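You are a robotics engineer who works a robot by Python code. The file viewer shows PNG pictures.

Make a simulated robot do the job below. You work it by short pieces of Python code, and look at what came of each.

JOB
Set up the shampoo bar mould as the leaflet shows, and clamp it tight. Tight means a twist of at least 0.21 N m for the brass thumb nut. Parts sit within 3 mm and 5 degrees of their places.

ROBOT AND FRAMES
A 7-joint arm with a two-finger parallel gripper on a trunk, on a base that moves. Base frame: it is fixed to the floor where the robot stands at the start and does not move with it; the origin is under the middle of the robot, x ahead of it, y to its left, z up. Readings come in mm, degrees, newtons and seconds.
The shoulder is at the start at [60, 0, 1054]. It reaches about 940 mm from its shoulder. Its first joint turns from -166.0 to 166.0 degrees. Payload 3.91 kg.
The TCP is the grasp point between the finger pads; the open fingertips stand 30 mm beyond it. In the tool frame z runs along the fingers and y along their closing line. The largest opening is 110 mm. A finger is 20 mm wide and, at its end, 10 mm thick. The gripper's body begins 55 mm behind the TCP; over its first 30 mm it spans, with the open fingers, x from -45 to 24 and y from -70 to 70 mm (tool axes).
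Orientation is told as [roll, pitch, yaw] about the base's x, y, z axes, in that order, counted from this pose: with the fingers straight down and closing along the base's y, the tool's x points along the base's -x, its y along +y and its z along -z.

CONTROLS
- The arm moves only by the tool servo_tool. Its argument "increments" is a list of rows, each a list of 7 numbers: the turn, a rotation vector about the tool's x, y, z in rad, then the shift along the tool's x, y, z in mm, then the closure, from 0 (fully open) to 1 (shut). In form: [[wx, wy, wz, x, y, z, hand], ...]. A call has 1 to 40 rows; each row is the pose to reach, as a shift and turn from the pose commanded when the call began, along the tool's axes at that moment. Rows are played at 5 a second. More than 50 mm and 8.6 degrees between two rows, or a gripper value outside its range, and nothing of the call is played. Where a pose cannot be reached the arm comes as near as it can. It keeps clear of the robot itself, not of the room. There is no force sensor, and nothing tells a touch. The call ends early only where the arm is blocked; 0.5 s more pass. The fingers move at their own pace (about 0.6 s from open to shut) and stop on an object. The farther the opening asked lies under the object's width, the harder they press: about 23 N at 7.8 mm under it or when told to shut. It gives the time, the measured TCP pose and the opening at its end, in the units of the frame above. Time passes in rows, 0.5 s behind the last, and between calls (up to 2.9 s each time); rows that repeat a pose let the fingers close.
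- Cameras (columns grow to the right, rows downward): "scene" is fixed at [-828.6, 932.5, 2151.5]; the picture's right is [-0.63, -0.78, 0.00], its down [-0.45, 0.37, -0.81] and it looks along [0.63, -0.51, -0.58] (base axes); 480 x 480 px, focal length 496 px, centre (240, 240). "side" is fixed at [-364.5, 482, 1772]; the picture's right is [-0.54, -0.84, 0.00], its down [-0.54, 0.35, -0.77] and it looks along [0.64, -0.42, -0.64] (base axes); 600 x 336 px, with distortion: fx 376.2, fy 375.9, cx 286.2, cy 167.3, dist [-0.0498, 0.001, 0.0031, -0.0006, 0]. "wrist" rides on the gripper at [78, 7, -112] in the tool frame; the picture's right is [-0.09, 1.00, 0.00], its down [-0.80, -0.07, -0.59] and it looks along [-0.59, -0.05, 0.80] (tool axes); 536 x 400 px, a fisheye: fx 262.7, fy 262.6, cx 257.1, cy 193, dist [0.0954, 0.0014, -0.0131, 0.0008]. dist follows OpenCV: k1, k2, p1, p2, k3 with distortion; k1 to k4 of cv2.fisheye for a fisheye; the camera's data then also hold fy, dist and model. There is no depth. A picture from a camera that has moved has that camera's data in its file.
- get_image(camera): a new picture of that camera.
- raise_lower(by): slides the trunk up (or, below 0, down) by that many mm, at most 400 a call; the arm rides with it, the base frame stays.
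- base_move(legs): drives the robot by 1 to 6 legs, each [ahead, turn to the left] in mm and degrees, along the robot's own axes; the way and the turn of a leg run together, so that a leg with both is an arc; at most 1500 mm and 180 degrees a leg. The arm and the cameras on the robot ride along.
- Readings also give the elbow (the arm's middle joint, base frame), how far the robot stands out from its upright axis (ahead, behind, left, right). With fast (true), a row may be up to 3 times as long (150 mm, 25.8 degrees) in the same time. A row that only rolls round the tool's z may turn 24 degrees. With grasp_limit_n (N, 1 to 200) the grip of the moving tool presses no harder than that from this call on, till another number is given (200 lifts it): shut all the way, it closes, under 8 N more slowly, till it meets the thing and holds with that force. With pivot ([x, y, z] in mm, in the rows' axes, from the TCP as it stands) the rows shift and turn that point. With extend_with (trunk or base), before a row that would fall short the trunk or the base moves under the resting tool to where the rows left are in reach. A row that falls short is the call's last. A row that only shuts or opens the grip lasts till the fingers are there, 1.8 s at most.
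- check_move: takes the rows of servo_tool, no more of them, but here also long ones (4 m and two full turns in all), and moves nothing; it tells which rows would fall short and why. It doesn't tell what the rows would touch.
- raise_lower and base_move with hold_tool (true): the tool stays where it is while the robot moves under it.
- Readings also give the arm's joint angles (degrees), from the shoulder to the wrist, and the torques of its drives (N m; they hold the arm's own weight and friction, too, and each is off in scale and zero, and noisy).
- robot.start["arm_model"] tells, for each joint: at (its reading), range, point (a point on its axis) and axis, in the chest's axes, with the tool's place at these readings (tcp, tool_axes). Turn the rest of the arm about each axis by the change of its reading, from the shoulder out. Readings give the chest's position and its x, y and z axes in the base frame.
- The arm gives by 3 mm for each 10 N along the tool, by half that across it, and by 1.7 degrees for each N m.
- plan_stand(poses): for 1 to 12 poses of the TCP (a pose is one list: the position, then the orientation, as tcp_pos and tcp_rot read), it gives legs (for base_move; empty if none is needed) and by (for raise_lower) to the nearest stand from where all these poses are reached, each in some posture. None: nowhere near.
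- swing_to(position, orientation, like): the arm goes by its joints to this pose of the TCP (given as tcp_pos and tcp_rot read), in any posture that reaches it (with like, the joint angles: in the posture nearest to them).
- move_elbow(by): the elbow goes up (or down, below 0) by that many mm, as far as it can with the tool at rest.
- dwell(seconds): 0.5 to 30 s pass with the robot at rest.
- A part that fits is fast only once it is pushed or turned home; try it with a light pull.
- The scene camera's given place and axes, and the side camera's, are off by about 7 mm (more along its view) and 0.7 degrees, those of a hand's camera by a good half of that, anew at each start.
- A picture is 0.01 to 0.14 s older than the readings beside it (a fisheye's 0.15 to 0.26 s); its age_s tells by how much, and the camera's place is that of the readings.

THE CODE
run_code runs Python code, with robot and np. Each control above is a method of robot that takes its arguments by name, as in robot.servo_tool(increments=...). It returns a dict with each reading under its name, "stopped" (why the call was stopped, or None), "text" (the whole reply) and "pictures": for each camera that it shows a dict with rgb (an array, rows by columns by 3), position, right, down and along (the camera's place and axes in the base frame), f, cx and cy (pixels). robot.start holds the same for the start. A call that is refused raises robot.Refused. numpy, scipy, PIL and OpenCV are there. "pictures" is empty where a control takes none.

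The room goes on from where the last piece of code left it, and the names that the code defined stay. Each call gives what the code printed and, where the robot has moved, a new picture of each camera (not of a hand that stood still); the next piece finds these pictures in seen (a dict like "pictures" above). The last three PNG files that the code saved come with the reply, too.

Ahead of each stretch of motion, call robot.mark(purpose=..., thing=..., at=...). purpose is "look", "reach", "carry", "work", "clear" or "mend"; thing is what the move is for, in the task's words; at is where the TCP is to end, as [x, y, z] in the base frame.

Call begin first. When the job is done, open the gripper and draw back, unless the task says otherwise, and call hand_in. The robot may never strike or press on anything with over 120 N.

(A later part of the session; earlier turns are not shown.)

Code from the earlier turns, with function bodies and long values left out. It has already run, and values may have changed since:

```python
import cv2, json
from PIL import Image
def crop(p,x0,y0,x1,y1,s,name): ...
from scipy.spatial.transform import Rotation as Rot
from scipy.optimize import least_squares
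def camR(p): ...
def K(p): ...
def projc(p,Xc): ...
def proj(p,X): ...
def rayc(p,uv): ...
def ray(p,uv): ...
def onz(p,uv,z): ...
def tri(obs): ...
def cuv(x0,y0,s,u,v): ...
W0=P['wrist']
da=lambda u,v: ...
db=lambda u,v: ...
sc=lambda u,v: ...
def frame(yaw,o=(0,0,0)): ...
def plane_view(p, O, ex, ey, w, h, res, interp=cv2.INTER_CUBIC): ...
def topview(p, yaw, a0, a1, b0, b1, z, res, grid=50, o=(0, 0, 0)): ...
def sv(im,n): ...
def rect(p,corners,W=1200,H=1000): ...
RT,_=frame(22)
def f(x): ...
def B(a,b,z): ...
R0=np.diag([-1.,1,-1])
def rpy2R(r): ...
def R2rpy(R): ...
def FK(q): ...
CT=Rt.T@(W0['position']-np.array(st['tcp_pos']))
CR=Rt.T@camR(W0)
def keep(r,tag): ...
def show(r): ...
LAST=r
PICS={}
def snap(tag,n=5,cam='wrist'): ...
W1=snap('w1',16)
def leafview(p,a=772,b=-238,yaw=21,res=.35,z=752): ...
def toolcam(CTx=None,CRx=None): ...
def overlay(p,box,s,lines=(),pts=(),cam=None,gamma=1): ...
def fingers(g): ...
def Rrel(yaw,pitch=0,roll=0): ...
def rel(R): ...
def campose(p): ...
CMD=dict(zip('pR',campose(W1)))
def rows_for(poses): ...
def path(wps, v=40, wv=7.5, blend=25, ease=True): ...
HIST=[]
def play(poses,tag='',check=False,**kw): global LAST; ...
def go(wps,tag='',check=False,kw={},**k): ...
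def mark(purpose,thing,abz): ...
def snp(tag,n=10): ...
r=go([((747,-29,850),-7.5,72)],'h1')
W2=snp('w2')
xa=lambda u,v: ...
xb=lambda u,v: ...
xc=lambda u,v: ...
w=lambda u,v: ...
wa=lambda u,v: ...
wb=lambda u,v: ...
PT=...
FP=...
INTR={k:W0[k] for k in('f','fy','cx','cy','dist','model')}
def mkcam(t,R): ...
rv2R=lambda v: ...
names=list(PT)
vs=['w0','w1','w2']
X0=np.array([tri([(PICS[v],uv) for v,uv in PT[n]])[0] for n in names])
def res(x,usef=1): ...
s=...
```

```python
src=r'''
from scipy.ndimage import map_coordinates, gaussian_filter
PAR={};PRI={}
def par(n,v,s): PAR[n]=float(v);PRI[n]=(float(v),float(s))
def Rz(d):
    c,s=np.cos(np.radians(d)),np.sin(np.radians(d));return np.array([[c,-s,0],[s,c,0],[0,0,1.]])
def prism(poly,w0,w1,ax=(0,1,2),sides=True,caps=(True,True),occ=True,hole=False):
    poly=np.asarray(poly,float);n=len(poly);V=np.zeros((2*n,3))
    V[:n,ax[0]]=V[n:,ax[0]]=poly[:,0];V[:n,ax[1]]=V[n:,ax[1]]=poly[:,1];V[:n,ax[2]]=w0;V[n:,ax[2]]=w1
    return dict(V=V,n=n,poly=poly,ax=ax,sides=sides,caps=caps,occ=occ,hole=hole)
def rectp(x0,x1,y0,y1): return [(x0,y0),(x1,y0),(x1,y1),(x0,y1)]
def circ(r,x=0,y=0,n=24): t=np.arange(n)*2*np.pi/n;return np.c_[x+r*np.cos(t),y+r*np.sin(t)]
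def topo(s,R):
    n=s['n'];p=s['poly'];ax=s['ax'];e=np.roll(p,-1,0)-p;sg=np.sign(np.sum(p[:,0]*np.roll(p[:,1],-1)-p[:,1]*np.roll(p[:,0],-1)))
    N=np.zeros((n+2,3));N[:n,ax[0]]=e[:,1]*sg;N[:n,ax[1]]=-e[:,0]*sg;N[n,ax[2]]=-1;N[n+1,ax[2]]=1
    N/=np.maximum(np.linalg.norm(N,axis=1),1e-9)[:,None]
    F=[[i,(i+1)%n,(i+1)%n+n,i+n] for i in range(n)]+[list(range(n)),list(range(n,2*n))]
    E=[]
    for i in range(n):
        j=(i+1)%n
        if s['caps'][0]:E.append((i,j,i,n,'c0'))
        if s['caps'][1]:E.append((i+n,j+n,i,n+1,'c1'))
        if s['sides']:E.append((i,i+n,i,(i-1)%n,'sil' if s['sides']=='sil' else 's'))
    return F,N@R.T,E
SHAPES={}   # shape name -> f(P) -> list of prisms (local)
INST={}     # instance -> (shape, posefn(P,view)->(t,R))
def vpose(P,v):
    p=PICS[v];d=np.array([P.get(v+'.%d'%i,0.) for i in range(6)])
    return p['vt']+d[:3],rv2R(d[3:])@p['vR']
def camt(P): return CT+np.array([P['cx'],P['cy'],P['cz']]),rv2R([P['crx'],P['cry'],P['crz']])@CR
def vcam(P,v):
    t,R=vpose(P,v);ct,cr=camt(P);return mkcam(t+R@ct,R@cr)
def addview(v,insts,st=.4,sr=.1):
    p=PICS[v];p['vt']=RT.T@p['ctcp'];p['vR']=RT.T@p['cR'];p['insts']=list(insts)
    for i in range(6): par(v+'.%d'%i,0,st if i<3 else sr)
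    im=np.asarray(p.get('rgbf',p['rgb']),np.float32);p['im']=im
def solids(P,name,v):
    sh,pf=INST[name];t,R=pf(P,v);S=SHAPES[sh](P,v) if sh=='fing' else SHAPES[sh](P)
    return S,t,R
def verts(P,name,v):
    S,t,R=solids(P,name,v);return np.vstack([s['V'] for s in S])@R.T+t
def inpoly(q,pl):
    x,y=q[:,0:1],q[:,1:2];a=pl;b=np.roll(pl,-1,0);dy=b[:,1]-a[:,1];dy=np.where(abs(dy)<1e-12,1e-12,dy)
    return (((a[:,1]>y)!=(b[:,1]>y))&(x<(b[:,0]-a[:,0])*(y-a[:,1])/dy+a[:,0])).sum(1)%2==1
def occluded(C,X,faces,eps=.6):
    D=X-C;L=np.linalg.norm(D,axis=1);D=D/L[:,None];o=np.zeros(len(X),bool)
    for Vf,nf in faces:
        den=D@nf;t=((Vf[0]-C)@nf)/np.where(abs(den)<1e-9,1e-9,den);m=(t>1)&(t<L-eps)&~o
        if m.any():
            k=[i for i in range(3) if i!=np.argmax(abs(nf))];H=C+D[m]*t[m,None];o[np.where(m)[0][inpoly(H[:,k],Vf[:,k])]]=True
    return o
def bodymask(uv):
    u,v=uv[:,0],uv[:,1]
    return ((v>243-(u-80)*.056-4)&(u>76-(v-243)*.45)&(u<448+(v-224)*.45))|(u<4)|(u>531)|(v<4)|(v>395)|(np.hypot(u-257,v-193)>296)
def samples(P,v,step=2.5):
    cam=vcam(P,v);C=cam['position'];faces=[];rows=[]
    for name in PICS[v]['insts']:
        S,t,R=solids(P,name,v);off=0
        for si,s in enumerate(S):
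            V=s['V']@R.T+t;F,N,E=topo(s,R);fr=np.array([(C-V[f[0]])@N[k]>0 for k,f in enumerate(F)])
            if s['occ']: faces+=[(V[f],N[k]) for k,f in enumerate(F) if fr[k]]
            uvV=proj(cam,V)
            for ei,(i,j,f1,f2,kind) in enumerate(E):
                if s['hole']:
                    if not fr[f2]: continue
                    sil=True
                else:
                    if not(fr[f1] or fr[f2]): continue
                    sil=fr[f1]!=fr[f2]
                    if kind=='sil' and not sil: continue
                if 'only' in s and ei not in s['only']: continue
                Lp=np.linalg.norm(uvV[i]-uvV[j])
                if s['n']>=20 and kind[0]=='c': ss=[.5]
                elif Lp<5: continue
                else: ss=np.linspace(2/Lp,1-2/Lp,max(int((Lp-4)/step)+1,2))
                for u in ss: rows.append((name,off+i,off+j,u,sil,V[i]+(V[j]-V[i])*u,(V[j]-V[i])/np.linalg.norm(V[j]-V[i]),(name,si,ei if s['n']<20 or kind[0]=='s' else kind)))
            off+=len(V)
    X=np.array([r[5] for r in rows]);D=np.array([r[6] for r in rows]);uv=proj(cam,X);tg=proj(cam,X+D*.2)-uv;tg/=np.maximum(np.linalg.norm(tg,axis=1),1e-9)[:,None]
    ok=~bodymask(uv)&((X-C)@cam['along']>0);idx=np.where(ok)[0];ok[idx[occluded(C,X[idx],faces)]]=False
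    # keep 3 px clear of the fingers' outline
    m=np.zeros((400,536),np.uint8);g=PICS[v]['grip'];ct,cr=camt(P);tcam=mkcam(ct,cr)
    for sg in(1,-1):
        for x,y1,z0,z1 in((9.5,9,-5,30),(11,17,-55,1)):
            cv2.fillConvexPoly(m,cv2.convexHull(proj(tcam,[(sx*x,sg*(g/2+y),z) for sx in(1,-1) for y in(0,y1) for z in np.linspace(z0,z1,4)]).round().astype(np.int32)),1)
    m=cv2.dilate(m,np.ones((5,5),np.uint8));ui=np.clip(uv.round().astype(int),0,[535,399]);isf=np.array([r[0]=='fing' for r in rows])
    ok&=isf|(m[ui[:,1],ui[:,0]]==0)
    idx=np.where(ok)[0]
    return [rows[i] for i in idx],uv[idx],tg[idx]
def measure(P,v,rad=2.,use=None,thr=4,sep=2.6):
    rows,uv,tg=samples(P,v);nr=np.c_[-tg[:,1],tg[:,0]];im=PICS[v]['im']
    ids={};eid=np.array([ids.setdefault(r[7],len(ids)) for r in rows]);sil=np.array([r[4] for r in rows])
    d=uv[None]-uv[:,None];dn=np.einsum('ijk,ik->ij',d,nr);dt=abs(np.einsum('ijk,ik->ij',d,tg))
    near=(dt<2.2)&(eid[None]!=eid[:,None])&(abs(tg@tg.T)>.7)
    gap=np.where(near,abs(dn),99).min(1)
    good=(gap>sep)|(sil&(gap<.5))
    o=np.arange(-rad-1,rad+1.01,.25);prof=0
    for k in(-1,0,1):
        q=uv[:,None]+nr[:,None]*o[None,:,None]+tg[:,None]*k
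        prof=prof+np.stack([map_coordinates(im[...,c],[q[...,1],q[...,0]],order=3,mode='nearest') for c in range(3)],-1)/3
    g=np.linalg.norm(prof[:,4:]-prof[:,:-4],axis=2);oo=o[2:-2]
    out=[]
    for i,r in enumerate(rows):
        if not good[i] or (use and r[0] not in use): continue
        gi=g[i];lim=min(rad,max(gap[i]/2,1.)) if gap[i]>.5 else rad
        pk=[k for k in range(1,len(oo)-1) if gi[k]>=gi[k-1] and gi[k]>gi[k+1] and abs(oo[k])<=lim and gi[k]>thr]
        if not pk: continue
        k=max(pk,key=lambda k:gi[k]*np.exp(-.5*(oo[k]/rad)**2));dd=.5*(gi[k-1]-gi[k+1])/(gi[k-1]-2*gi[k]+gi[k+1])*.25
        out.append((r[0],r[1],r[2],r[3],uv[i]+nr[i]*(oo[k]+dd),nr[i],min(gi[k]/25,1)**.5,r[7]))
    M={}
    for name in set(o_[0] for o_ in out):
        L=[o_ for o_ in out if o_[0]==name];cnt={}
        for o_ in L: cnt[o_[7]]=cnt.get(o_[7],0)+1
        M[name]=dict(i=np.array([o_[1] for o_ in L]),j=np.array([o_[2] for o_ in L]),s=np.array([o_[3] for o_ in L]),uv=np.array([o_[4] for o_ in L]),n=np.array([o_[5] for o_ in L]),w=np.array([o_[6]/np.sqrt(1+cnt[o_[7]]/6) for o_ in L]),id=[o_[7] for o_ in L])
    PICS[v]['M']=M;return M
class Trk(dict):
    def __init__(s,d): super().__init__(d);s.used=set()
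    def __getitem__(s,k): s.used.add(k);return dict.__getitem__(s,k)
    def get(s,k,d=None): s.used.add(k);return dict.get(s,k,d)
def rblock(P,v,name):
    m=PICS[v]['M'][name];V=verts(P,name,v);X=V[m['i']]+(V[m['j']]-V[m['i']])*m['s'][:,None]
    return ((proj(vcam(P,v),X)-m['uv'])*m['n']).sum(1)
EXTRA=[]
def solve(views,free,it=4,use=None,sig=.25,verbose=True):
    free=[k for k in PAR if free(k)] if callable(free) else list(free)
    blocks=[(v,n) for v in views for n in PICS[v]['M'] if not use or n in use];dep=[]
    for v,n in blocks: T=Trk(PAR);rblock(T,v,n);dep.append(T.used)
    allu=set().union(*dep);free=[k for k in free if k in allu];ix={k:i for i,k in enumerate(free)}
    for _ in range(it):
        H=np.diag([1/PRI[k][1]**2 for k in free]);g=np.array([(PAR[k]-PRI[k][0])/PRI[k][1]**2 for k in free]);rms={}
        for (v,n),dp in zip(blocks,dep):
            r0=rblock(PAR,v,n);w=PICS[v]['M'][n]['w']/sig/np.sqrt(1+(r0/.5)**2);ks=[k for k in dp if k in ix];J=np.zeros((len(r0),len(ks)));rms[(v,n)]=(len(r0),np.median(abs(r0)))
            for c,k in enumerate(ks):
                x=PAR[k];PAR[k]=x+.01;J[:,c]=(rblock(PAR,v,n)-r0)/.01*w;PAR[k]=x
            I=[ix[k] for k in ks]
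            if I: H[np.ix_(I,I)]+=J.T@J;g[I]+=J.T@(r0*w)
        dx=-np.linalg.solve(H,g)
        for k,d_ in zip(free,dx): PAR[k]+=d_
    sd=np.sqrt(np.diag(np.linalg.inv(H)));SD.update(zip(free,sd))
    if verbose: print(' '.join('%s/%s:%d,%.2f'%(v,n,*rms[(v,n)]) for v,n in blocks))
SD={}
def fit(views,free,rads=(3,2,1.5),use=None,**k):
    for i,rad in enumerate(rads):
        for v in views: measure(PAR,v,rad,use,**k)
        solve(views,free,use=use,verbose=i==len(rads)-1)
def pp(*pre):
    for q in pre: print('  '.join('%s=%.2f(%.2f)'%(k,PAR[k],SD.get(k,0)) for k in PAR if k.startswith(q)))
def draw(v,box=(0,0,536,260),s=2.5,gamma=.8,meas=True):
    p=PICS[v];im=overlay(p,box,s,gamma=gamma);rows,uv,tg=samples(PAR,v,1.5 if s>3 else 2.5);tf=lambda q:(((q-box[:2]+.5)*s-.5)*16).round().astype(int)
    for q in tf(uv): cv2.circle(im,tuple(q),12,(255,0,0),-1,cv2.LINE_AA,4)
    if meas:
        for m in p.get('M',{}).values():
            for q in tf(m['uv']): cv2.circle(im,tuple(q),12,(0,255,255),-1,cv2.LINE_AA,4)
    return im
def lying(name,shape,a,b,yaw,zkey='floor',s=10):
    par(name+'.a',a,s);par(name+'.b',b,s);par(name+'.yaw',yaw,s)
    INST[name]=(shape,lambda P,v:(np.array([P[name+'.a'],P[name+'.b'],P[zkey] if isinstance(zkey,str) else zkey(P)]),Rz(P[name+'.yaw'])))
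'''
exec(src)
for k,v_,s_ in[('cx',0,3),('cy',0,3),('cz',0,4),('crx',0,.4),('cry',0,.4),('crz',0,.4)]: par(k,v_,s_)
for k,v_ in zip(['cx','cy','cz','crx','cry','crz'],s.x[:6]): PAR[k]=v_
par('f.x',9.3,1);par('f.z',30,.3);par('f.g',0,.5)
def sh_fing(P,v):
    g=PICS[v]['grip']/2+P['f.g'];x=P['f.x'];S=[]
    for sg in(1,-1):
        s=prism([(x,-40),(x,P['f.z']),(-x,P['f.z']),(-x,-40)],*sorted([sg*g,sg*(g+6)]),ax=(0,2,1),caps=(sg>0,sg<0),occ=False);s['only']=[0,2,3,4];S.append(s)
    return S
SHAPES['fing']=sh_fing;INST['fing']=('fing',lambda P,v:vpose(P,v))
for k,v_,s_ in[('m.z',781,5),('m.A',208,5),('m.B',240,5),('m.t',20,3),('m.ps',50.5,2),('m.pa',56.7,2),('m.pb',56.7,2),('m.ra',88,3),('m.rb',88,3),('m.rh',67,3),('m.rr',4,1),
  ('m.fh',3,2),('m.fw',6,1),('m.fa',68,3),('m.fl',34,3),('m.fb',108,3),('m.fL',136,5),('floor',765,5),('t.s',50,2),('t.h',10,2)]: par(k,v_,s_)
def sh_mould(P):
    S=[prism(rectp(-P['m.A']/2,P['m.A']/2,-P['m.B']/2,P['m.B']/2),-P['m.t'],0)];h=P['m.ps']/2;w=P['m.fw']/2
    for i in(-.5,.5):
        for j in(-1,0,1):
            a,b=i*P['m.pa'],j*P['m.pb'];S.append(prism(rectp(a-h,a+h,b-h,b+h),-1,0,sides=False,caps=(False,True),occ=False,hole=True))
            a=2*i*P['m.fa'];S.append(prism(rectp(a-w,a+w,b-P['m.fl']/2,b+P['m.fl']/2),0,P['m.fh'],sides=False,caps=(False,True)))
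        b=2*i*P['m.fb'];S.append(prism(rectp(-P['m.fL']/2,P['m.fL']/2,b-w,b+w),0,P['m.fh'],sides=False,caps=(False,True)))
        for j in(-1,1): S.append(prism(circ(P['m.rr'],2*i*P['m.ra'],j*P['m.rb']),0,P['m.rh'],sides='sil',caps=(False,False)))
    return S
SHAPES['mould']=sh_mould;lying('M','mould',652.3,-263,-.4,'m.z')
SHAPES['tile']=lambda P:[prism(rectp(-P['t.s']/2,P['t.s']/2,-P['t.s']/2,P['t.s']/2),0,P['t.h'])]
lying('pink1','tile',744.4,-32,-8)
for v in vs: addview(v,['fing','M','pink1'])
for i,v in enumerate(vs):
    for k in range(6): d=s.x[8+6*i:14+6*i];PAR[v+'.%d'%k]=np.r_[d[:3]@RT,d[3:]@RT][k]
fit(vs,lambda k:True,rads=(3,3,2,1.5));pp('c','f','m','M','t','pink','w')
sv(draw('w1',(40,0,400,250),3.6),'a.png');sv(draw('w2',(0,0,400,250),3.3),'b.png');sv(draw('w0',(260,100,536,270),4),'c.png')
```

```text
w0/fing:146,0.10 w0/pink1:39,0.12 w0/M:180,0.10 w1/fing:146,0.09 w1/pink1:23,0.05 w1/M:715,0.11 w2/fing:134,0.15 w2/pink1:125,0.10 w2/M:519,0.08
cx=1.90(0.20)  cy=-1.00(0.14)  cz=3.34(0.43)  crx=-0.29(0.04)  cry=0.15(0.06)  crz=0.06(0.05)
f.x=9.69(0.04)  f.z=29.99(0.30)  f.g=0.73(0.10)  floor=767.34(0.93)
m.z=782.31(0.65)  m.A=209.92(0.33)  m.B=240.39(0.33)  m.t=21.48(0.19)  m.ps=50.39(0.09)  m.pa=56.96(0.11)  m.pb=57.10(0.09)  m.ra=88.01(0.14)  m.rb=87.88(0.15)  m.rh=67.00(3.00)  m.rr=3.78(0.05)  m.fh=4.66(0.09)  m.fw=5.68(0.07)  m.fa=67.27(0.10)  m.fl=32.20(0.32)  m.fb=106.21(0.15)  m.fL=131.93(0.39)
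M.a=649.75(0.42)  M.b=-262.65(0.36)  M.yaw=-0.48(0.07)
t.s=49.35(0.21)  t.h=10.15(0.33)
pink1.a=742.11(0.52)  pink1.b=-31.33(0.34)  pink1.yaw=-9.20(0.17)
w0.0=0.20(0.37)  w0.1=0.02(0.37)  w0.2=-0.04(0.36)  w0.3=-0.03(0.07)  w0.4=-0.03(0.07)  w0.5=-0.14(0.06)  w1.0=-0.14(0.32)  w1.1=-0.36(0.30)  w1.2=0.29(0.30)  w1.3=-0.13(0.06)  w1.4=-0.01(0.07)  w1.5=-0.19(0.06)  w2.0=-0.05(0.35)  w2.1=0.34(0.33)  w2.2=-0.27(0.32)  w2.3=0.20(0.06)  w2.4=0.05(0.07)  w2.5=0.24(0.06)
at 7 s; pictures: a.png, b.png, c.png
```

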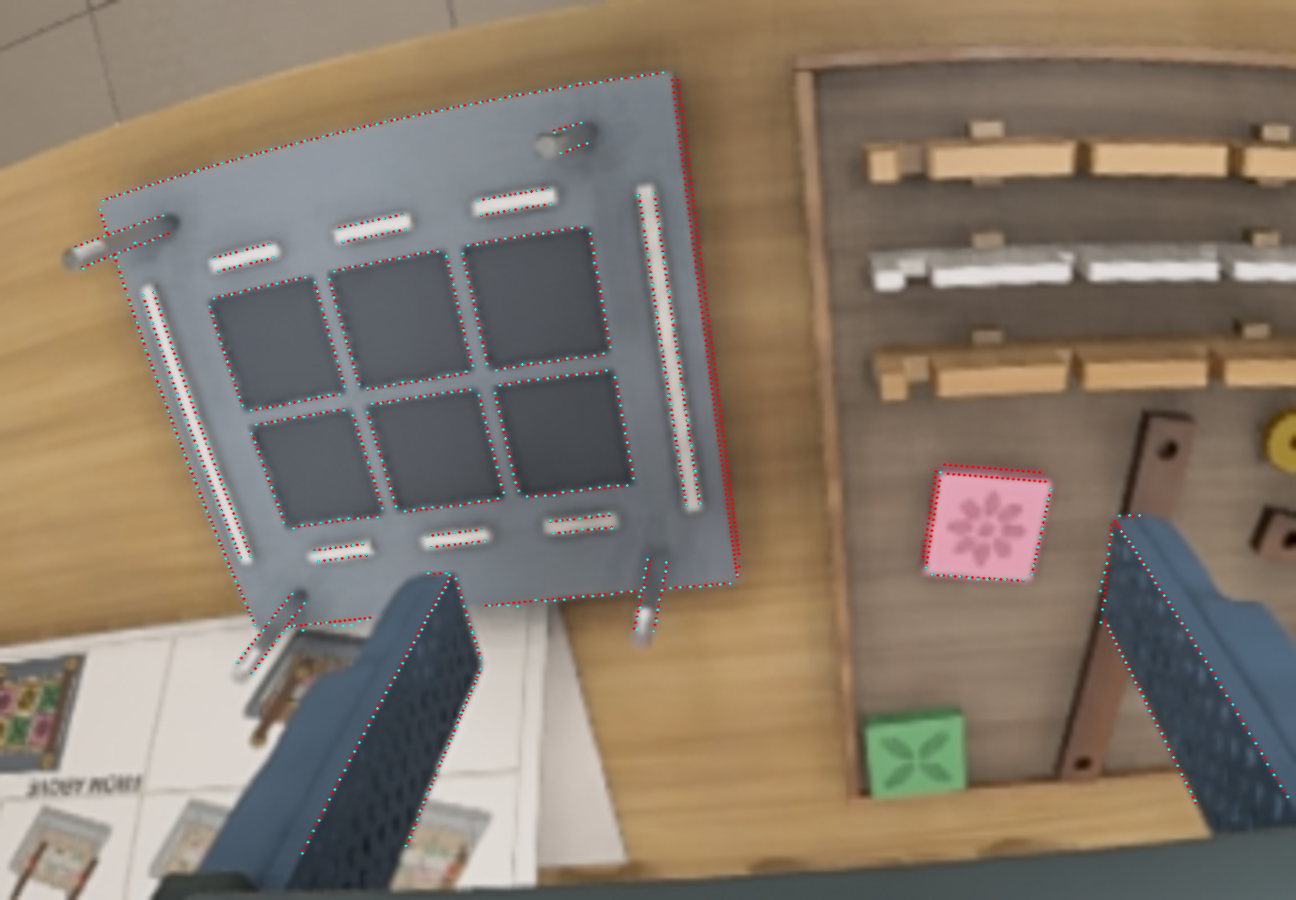

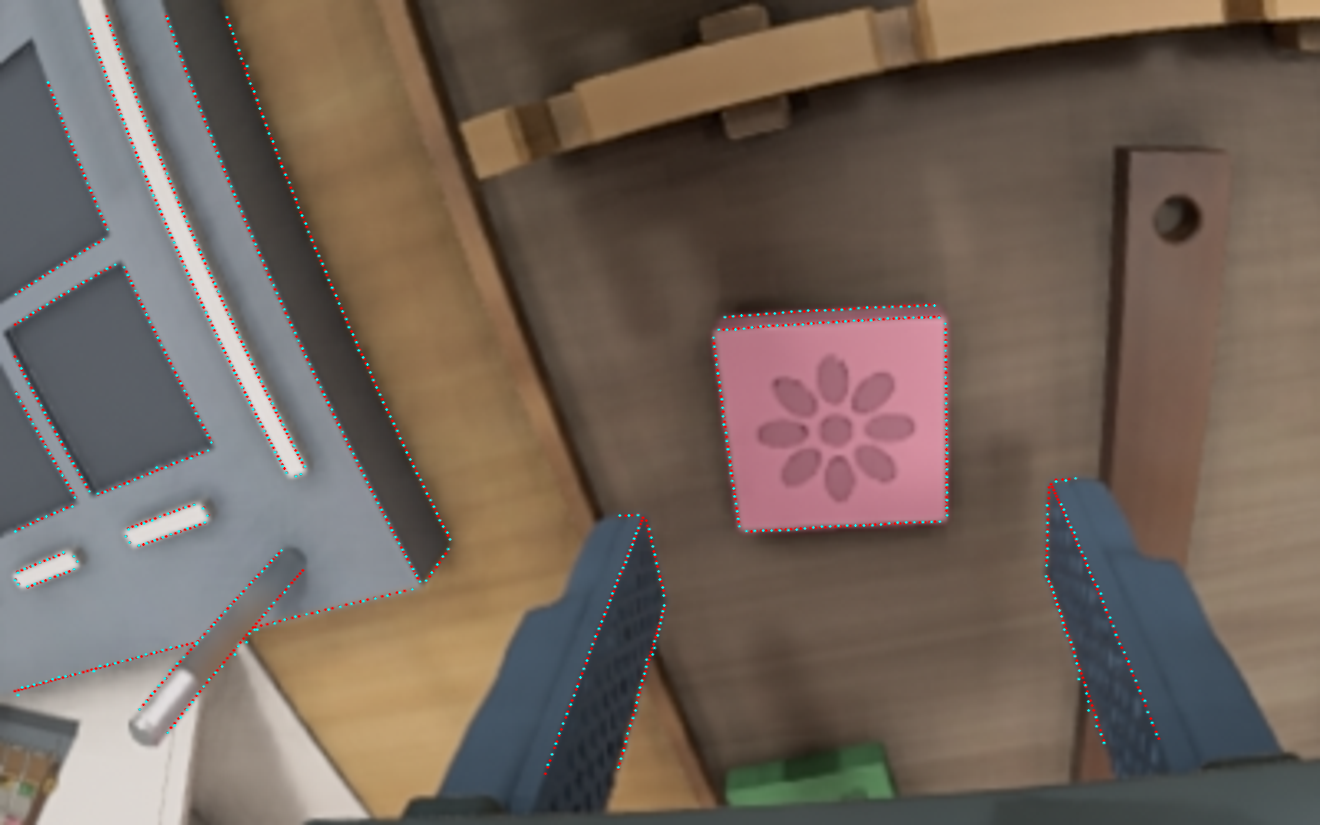

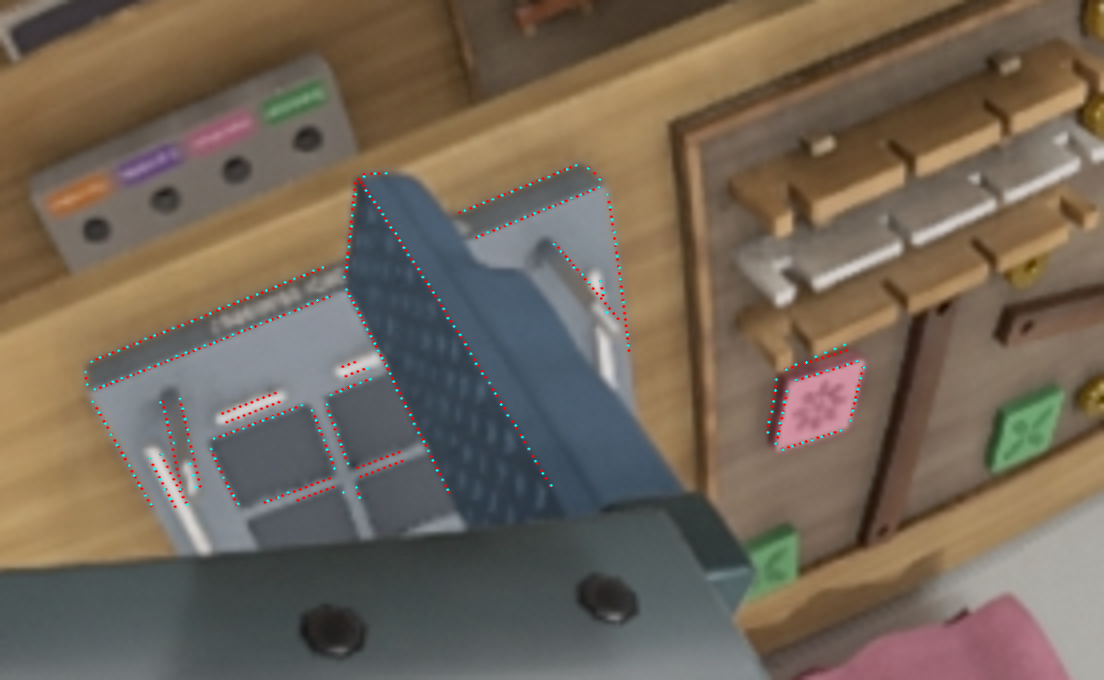

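```python
def shut(wd=0): return [(CMD['p'],CMD['R'],wd)]
def withgrip(poses,wd): return poses+[(poses[-1][0],poses[-1][1],wd)]
tg_=(PAR['pink1.a'],PAR['pink1.b'],800.5)
mark('reach','pink tile',tg_)
r=play(withgrip(path([((tg_[0],tg_[1],820),PAR['pink1.yaw'],64,30),(tg_,None,62,18)]),0),'g1')
p=snp('g1');sv(overlay(p,(0,0,536,260),2.5),'a.png')
```

```text
g1 t 8.9 cmd [742.11 -31.33 800.5 ] [ 0.   0.  -9.2] meas-cmd [-1.47  0.64 -0.3 ] [-0.1 -0.1  0.3] grip 48.5 
  q [7.9, 45.7, -4.0, 105.2, 5.5, 29.1, -6.9] tq [-0.39, -22.06, -0.81, -4.08, 0.05, 0.04, -0.36]
  pic g1 camTCP-cmd [ 0.11  0.26 -0.25] [-0.23 -0.06  0.23]
at 9 s; pictures: scene, wrist, side, a.png
```

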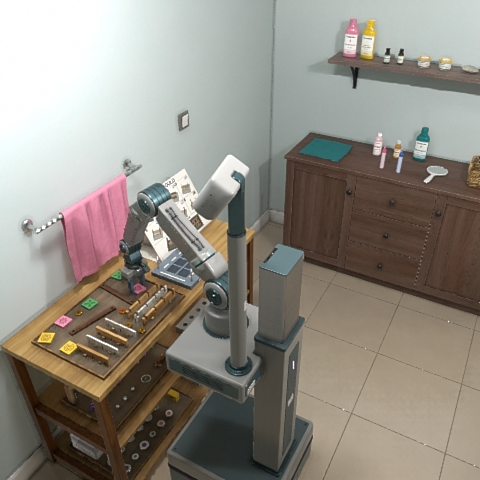

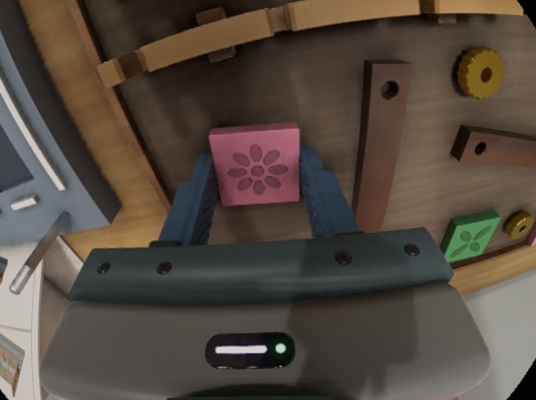

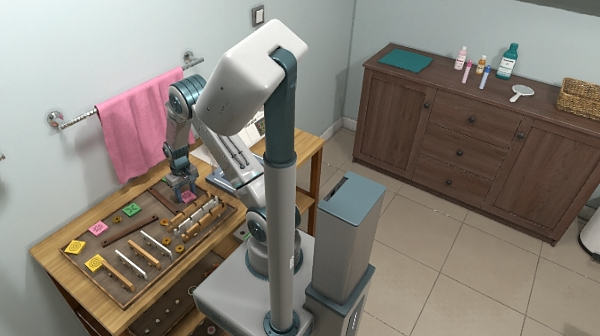

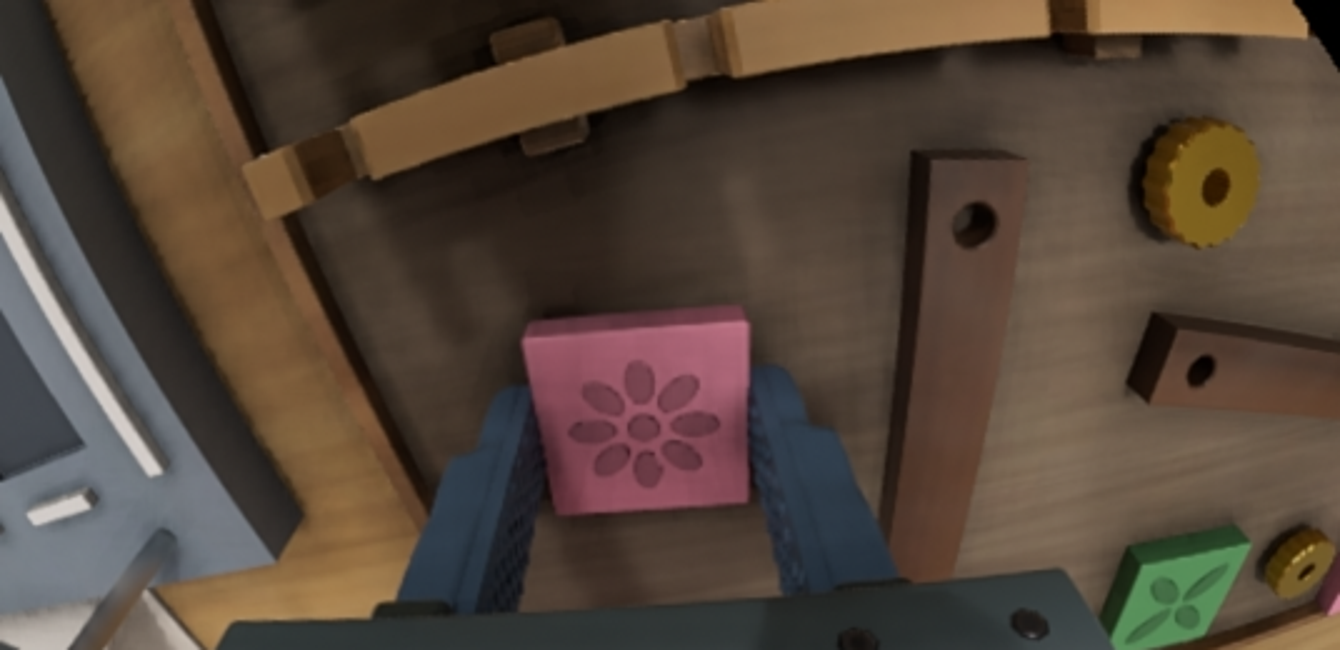

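```python
def cell(i,j): # i: -1 near, +1 far ; j: +1 left .. -1 right
    return np.array([PAR['M.a'],PAR['M.b'],PAR['m.z']])+Rz(PAR['M.yaw'])@np.array([i*28.5,j*57.,0])
def held(name,shape,t,Rn,st=(1.5,.3,1.5),sr=(.3,1.5,.3)):
    for i in range(3): par('%s.t%d'%(name,i),t[i],st[i]);par('%s.r%d'%(name,i),0,sr[i])
    def loc(P): return np.array([P['%s.t%d'%(name,i)] for i in range(3)]),rv2R([P['%s.r%d'%(name,i)] for i in range(3)])@Rn
    def pf(P,v):
        t,R=vpose(P,v);lt,lR=loc(P);return t+R@lt,R@lR
    INST[name]=(shape,pf);HELD[name]=loc
HELD={}
c=cell(1,1);hv=(c[0],c[1],829)
mark('carry','pink tile',(c[0],c[1],815.5))
r=go([((742,-31.3,845),None,None,30),((684,-175,850),-.5,None),(hv,-.5,None,25)],'c1')
p=snp('c1')
held('hp1','tile',(0,0,33),R0)
addview('g1',['fing','M','hp1']);addview('c1',['fing','M','hp1'])
fit(['g1','c1'],lambda k:k.startswith(('g1.','c1.','hp1.')),rads=(4,3,2))
vs=['w0','w1','w2','g1','c1']
fit(vs,lambda k:True,rads=(2,1.5));pp('cx','cy','cz','cr','f','m','M','t','pink','hp1','w1','w2','g1','c1')
sv(draw('c1',(0,0,536,260),2.5),'a.png');sv(overlay(p,(60,0,330,170),5),'b.png')
```

```text
c1 t 11.0 cmd [ 678.73 -205.9   829.  ] [ 0.   0.  -0.5] meas-cmd [-1.41 -0.46  1.4 ] [-0.3 -0.1  0. ] grip 48.5 
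  q [31.2, 42.7, -1.2, 104.2, 1.2, 33.0, -33.0] tq [-1.16, -22.19, -1.27, -4.48, -0.03, -0.02, -0.14]
  pic c1 camTCP-cmd [-0.63 -1.    0.78] [-0.17  0.13  0.01]
g1/fing:111,0.23 g1/hp1:119,0.12 g1/M:399,0.12 c1/fing:109,0.24 c1/hp1:96,0.16 c1/M:1065,0.14
w0/fing:146,0.10 w0/pink1:39,0.10 w0/M:178,0.11 w1/fing:146,0.10 w1/pink1:23,0.06 w1/M:711,0.12 w2/fing:134,0.14 w2/pink1:125,0.11 w2/M:515,0.12 g1/fing:111,0.21 g1/hp1:119,0.12 g1/M:395,0.10 c1/fing:107,0.24 c1/hp1:97,0.16 c1/M:1063,0.12
cx=1.87(0.14)
cy=-0.94(0.10)
cz=3.34(0.35)
crx=-0.27(0.03)  cry=0.16(0.05)  crz=0.08(0.04)
f.x=9.71(0.04)  f.z=29.97(0.29)  f.g=0.72(0.05)  floor=766.86(0.68)
m.z=782.02(0.45)  m.A=210.15(0.25)  m.B=240.58(0.26)  m.t=21.64(0.13)  m.ps=50.59(0.06)  m.pa=57.05(0.07)  m.pb=57.12(0.07)  m.ra=88.14(0.10)  m.rb=87.89(0.12)  m.rh=66.99(3.00)  m.rr=3.79(0.04)  m.fh=4.68(0.05)  m.fw=5.53(0.04)  m.fa=67.38(0.08)  m.fl=31.86(0.11)  m.fb=106.34(0.12)  m.fL=132.04(0.24)
M.a=650.30(0.27)  M.b=-263.20(0.27)  M.yaw=-0.45(0.06)
t.s=49.47(0.17)  t.h=10.12(0.16)
pink1.a=742.71(0.37)  pink1.b=-31.56(0.25)  pink1.yaw=-9.16(0.17)
hp1.t0=-0.63(0.29)  hp1.r0=0.05(0.21)  hp1.t1=-0.03(0.06)  hp1.r1=-0.71(0.20)  hp1.t2=33.55(0.58)  hp1.r2=0.46(0.10)
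w1.0=0.01(0.29)  w1.1=-0.57(0.27)  w1.2=0.34(0.28)  w1.3=-0.14(0.05)  w1.4=-0.07(0.06)  w1.5=-0.15(0.05)
w2.0=0.31(0.26)  w2.1=0.16(0.25)  w2.2=-0.31(0.27)  w2.3=0.21(0.06)  w2.4=0.01(0.06)  w2.5=0.30(0.05)
g1.0=-0.32(0.27)  g1.1=0.06(0.28)  g1.2=0.03(0.29)  g1.3=0.06(0.07)  g1.4=0.06(0.07)  g1.5=-0.04(0.07)
c1.0=-0.23(0.23)  c1.1=0.55(0.23)  c1.2=-0.09(0.24)  c1.3=-0.07(0.04)  c1.4=0.07(0.06)  c1.5=-0.11(0.05)
at 11 s; pictures: scene, wrist, side, a.png, b.png
```

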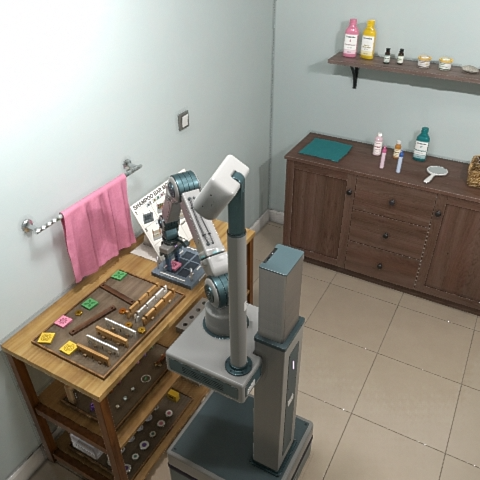

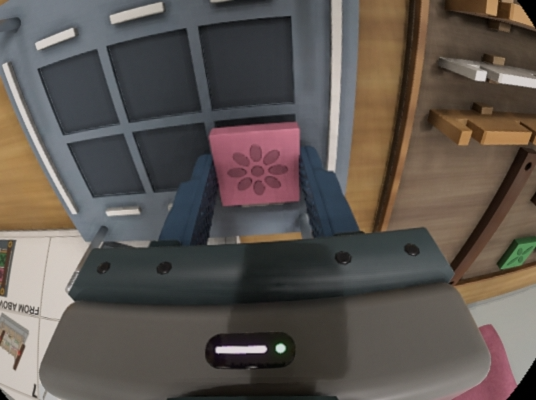

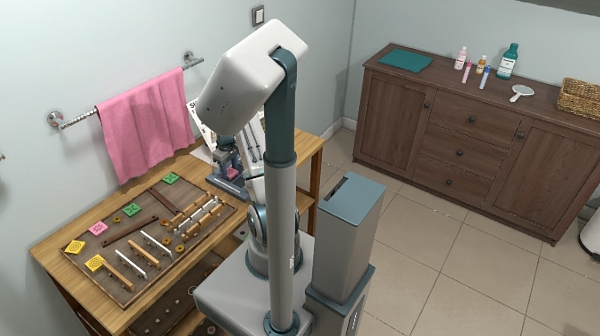

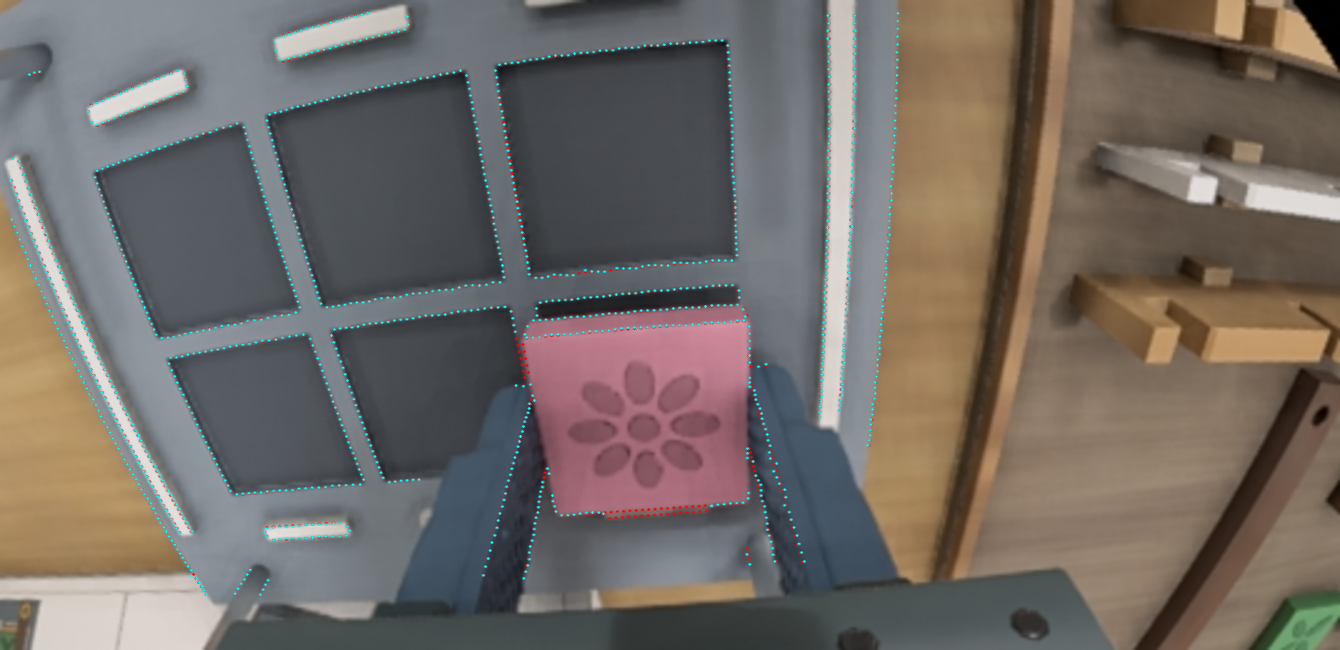

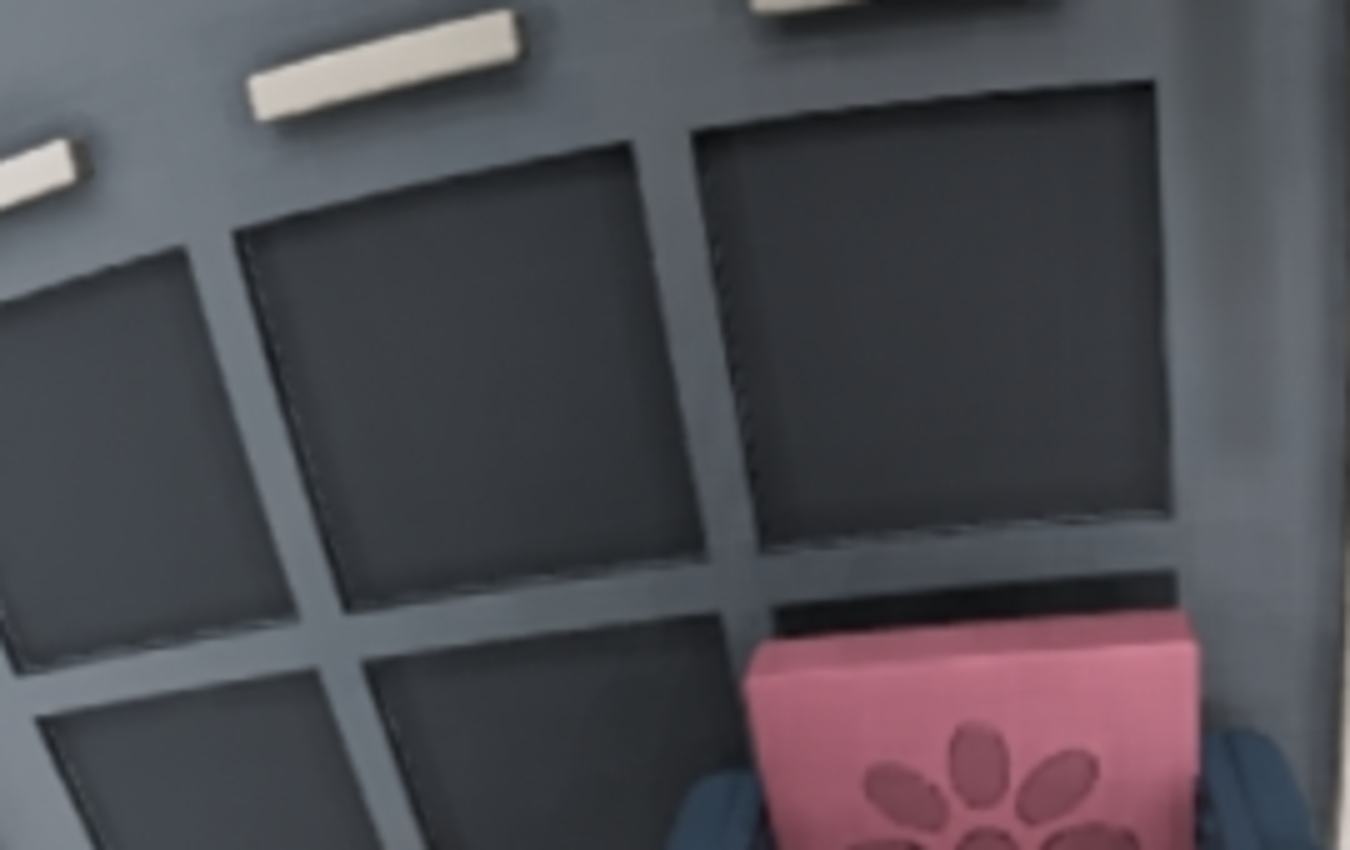

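```python
def Mw(x): return np.array([PAR['M.a'],PAR['M.b'],PAR['m.z']])+np.asarray(x,float)@Rz(PAR['M.yaw']).T
def prof(v,Xs):  # Xs: (n_along,n_across,3)
    uv=proj(vcam(PAR,v),Xs.reshape(-1,3));g=PICS[v]['im'].mean(2)
    return map_coordinates(g,[uv[:,1],uv[:,0]],order=3).reshape(Xs.shape[:2]).mean(0)
zs=np.arange(2,-8.1,-.5);np.set_printoptions(linewidth=220);print(zs)
for v,a0,bw in[('c1',-28.5,-57-25.3),('c1',28.5,-57-25.3),('c1',-28.5,-25.3),('w2',28.5,57-25.3)]:
    print(v,prof(v,np.array([[Mw([a0+d,bw,z]) for z in zs] for d in np.linspace(-18,18,30)])).round(0))
for v,aw,b0 in[('c1',-28.5+25.3,57),('c1',-28.5+25.3,0),('c1',28.5+25.3,-57)]:
    print(v,prof(v,np.array([[Mw([aw,b0+d,z]) for z in zs] for d in np.linspace(-18,18,30)])).round(0))
sv(overlay(PICS['c1'],(30,50,160,210),7,gamma=.6),'a.png')
def objpose(name,v): t,R=INST[name][1](PAR,v);return t,R
def inM(t,R): return (t-Mw([0,0,0]))@Rz(PAR['M.yaw']),Rot.from_matrix(Rz(PAR['M.yaw']).T@R).as_euler('xyz',degrees=True)
print(inM(*objpose('hp1','c1')))
for v in vs[2:]:
    t,R=vpose(PAR,v);cp,cR=PICS[v]['cmd'];print(v,t-cp@RT,rel(RT@R)-rel(cR))
```

```text
[ 2.   1.5  1.   0.5  0.  -0.5 -1.  -1.5 -2.  -2.5 -3.  -3.5 -4.  -4.5 -5.  -5.5 -6.  -6.5 -7.  -7.5 -8. ]
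c1 [134. 134. 130. 114.  88.  62.  47.  47.  56.  67.  71.  69.  65.  64.  66.  68.  69.  71.  71.  72.  72.]
c1 [135. 134. 126. 110.  87.  65.  51.  49.  56.  64.  69.  68.  66.  64.  65.  66.  67.  68.  70.  70.  71.]
c1 [120. 117. 109.  95.  77.  58.  44.  39.  42.  49.  55.  58.  57.  56.  55.  55.  56.  56.  57.  57.  57.]
w2 [134. 135. 133. 121.  99.  72.  51.  44.  48.  58.  66.  68.  67.  67.  68.  70.  71.  72.  72.  73.  73.]
c1 [83. 83. 81. 79. 76. 72. 69. 67. 66. 65. 65. 63. 61. 58. 55. 51. 49. 47. 46. 46. 46.]
c1 [99. 96. 91. 86. 80. 74. 69. 66. 64. 63. 62. 61. 59. 56. 53. 51. 48. 47. 46. 45. 45.]
c1 [116. 114. 110. 102.  91.  79.  69.  65.  65.  67.  69.  67.  63.  59.  57.  56.  56.  56.  57.  58.  58.]
(array([27.63, 56.89, 14.11]), array([-0.29, -0.51, -0.6 ]))
w2 [ 0.67 -0.57  0.03] [-0.08  0.15  0.2 ]
g1 [-0.21  0.32 -0.22] [-0.18  0.01  0.19]
c1 [-0.86 -0.46  0.69] [-0.24  0.2  -0.1 ]
at 11 s; pictures: a.png
```

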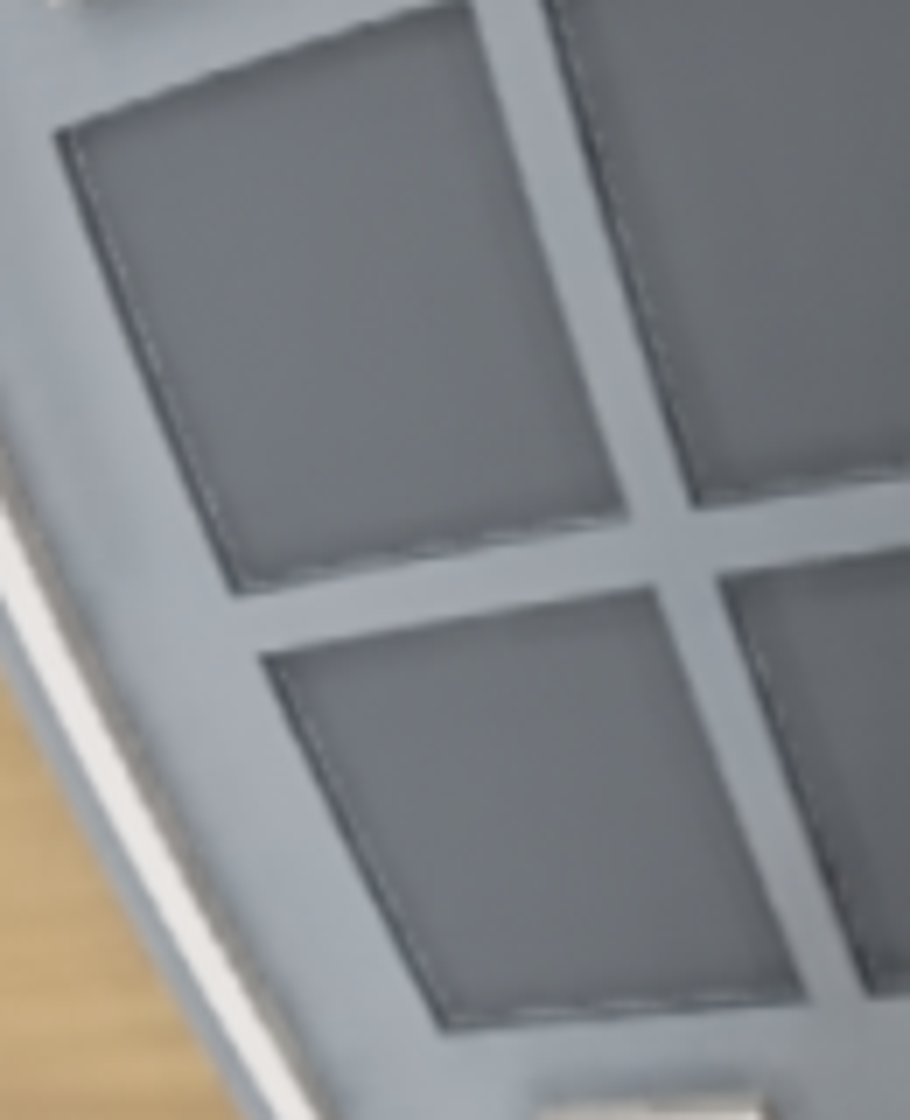

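```python
def look(tag,insts,free=(),rads=(4,2.5,1.5),prev=None):
    p=snp(tag);addview(tag,insts,.6,.15)
    # start between reading and command
    cp,cR=p['cmd'];d=np.r_[.5*(cp@RT-p['vt']),.5*Rot.from_matrix(RT.T@cR@p['vR'].T).as_rotvec(degrees=True)]
    for i in range(6): par('%s.%d'%(tag,i),d[i],.5 if i<3 else .15)
    fit([tag],lambda k:k.startswith((tag+'.',)+tuple(f+'.' for f in free)),rads=rads)
    t,R=vpose(PAR,tag);print('  true-cmd',t-cp@RT,rel(RT@R)-rel(cR))
    for f in free:
        if 'M' in PAR or True: print('  ',f,*inM(*objpose(f,tag)),[round(PAR[k],2) for k in PAR if k.startswith(f+'.')])
    return p
def aim(name,v,pos,yaw=0,tilt=False,mod=90):
    # commanded TCP pose that brings the held part to pos (mould frame)
    t,R=objpose(name,v);cp,cR=PICS[v]['cmd'];cp=cp@RT;cR=RT.T@cR
    e=inM(t,R)[1];dy=(yaw-e[2]+mod/2)%mod-mod/2;D=Rz(dy)
    if tilt:
        z=R[:,2];ax=np.cross(z,[0,0,1.]);D=D@Rot.from_rotvec(ax*float(tilt)).as_matrix()
    return Mw(pos)+D@(cp-t),RT@D@cR
p_,R_=aim('hp1','c1',(28.5,57,1.5));print(p_,rel(R_))
r=go([(p_,R_,None,12)],'c1b')
p=look('c1b',['fing','M','hp1'],['hp1'])
sv(overlay(p,(170,80,350,230),7),'a.png')
```

```text
[ 679.59 -205.79  816.39] [0.  0.  0.1]
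c1b t 12.0 cmd [ 679.59 -205.79  816.39] [0.  0.  0.1] meas-cmd [-0.86  0.26  0.61] [-0.2  0.  -0.1] grip 48.5 
  q [31.2, 44.4, -1.1, 103.8, 1.0, 31.7, -33.2] tq [-1.18, -21.32, -1.09, -5.07, -0.02, 0.05, -0.2]
  pic c1b camTCP-cmd [ 0.22 -1.53  0.19] [-0.26  0.14 -0.03]
c1b/fing:108,0.29 c1b/hp1:119,0.13 c1b/M:1102,0.13
  true-cmd [-0.1  -0.64  0.68] [-0.36  0.19 -0.2 ]
   hp1 [29.16 56.81  1.68] [-0.37 -0.49 -0.05] [np.float64(-0.52), np.float64(0.01), np.float64(0.02), np.float64(-0.68), np.float64(33.37), np.float64(0.41)]
at 12 s; pictures: scene, wrist, side, a.png
```

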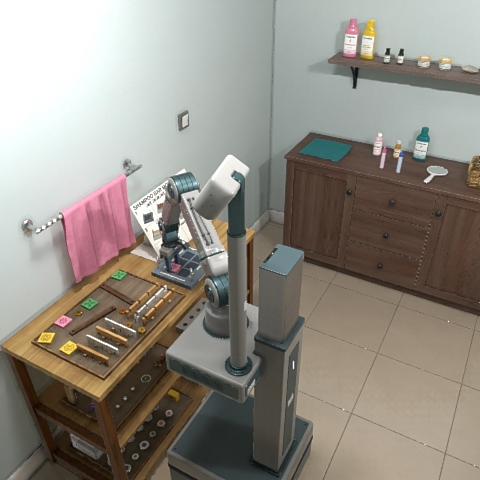

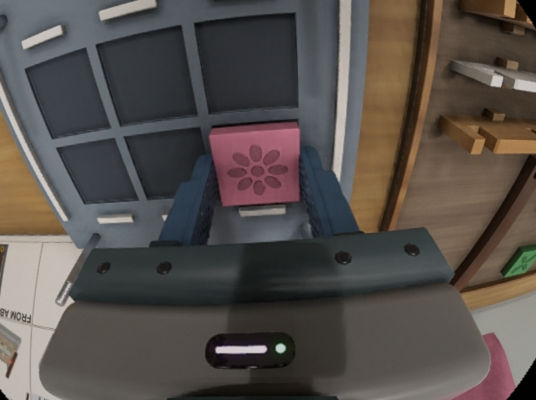

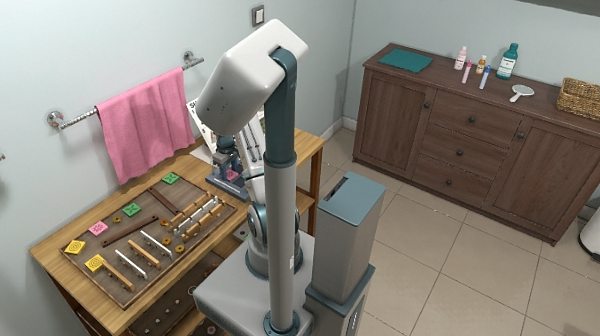

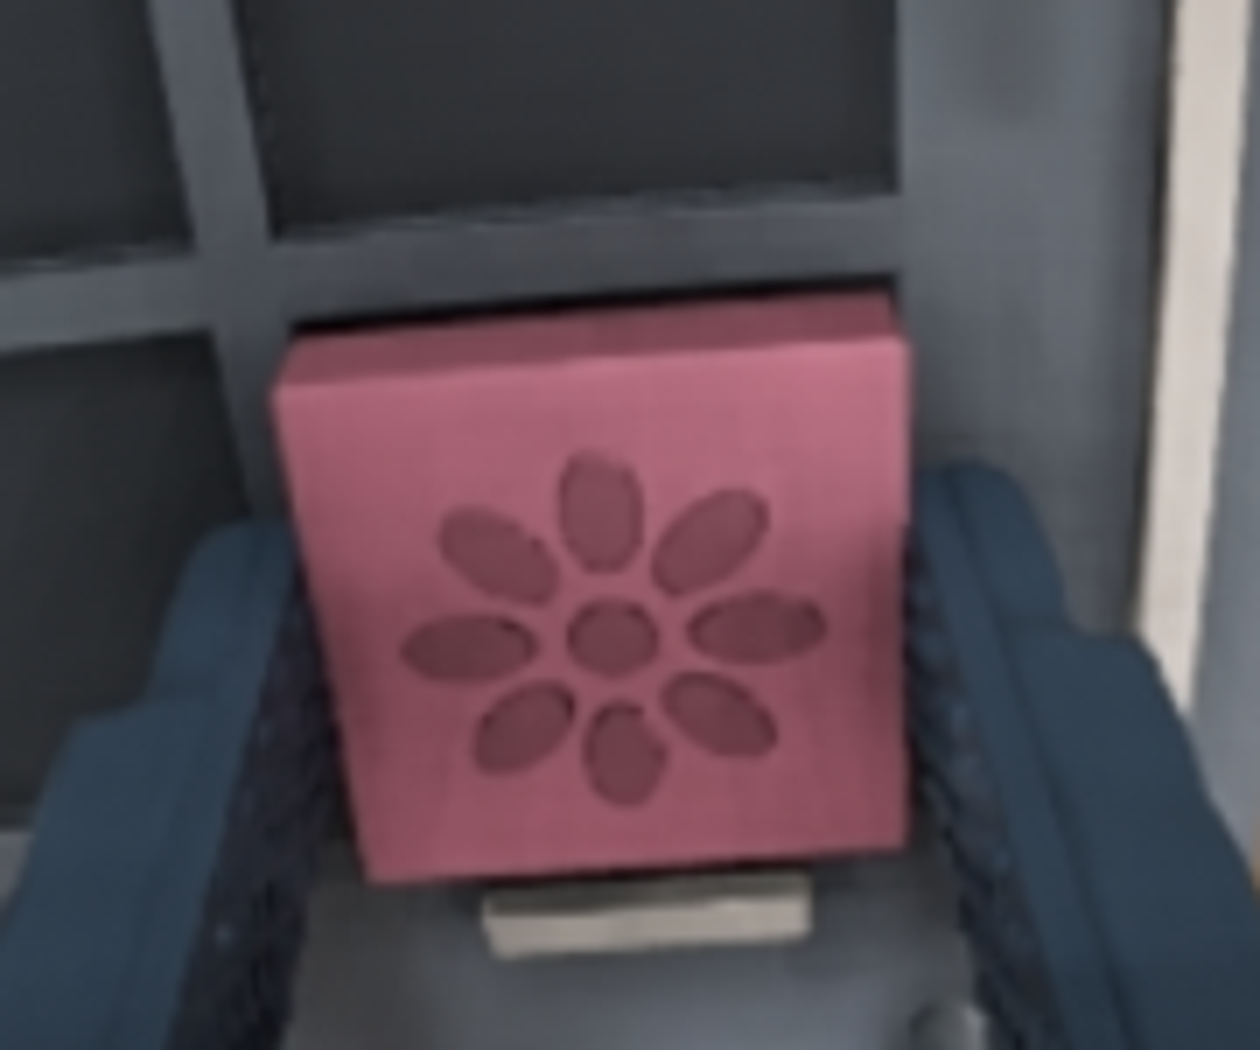

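```python
p1,R_=aim('hp1','c1b',(28.5,57,1.0));p2,_=aim('hp1','c1b',(28.5,57,-2.3))
r=go([(p1,R_,None,1.5),(p2,R_,None,3)],'c1c')
p=look('c1c',['fing','M','hp1'],['hp1'])
sv(overlay(p,(170,80,350,230),7),'a.png')
```

```text
c1c t 12.9 cmd [ 678.93 -205.59  812.41] [0.   0.   0.15] meas-cmd [-0.44  0.81  0.59] [-0.1   0.   -0.35] grip 48.5 
  q [31.4, 44.7, -1.0, 103.8, 1.1, 31.4, -33.3] tq [-0.96, -19.59, -0.87, -4.42, -0.01, 0.1, -0.26]
  pic c1c camTCP-cmd [-1.3  -0.84  1.17] [ 0.02  0.12 -0.1 ]
c1c/fing:107,0.29 c1c/hp1:85,0.15 c1c/M:1103,0.13
  true-cmd [-0.27 -0.65  1.21] [-0.26  0.13 -0.23]
   hp1 [28.31 57.1  -1.67] [-0.26 -0.46 -0.07] [np.float64(-0.48), np.float64(0.0), np.float64(0.07), np.float64(-0.59), np.float64(33.26), np.float64(0.44)]
at 13 s; pictures: scene, wrist, side, a.png
```

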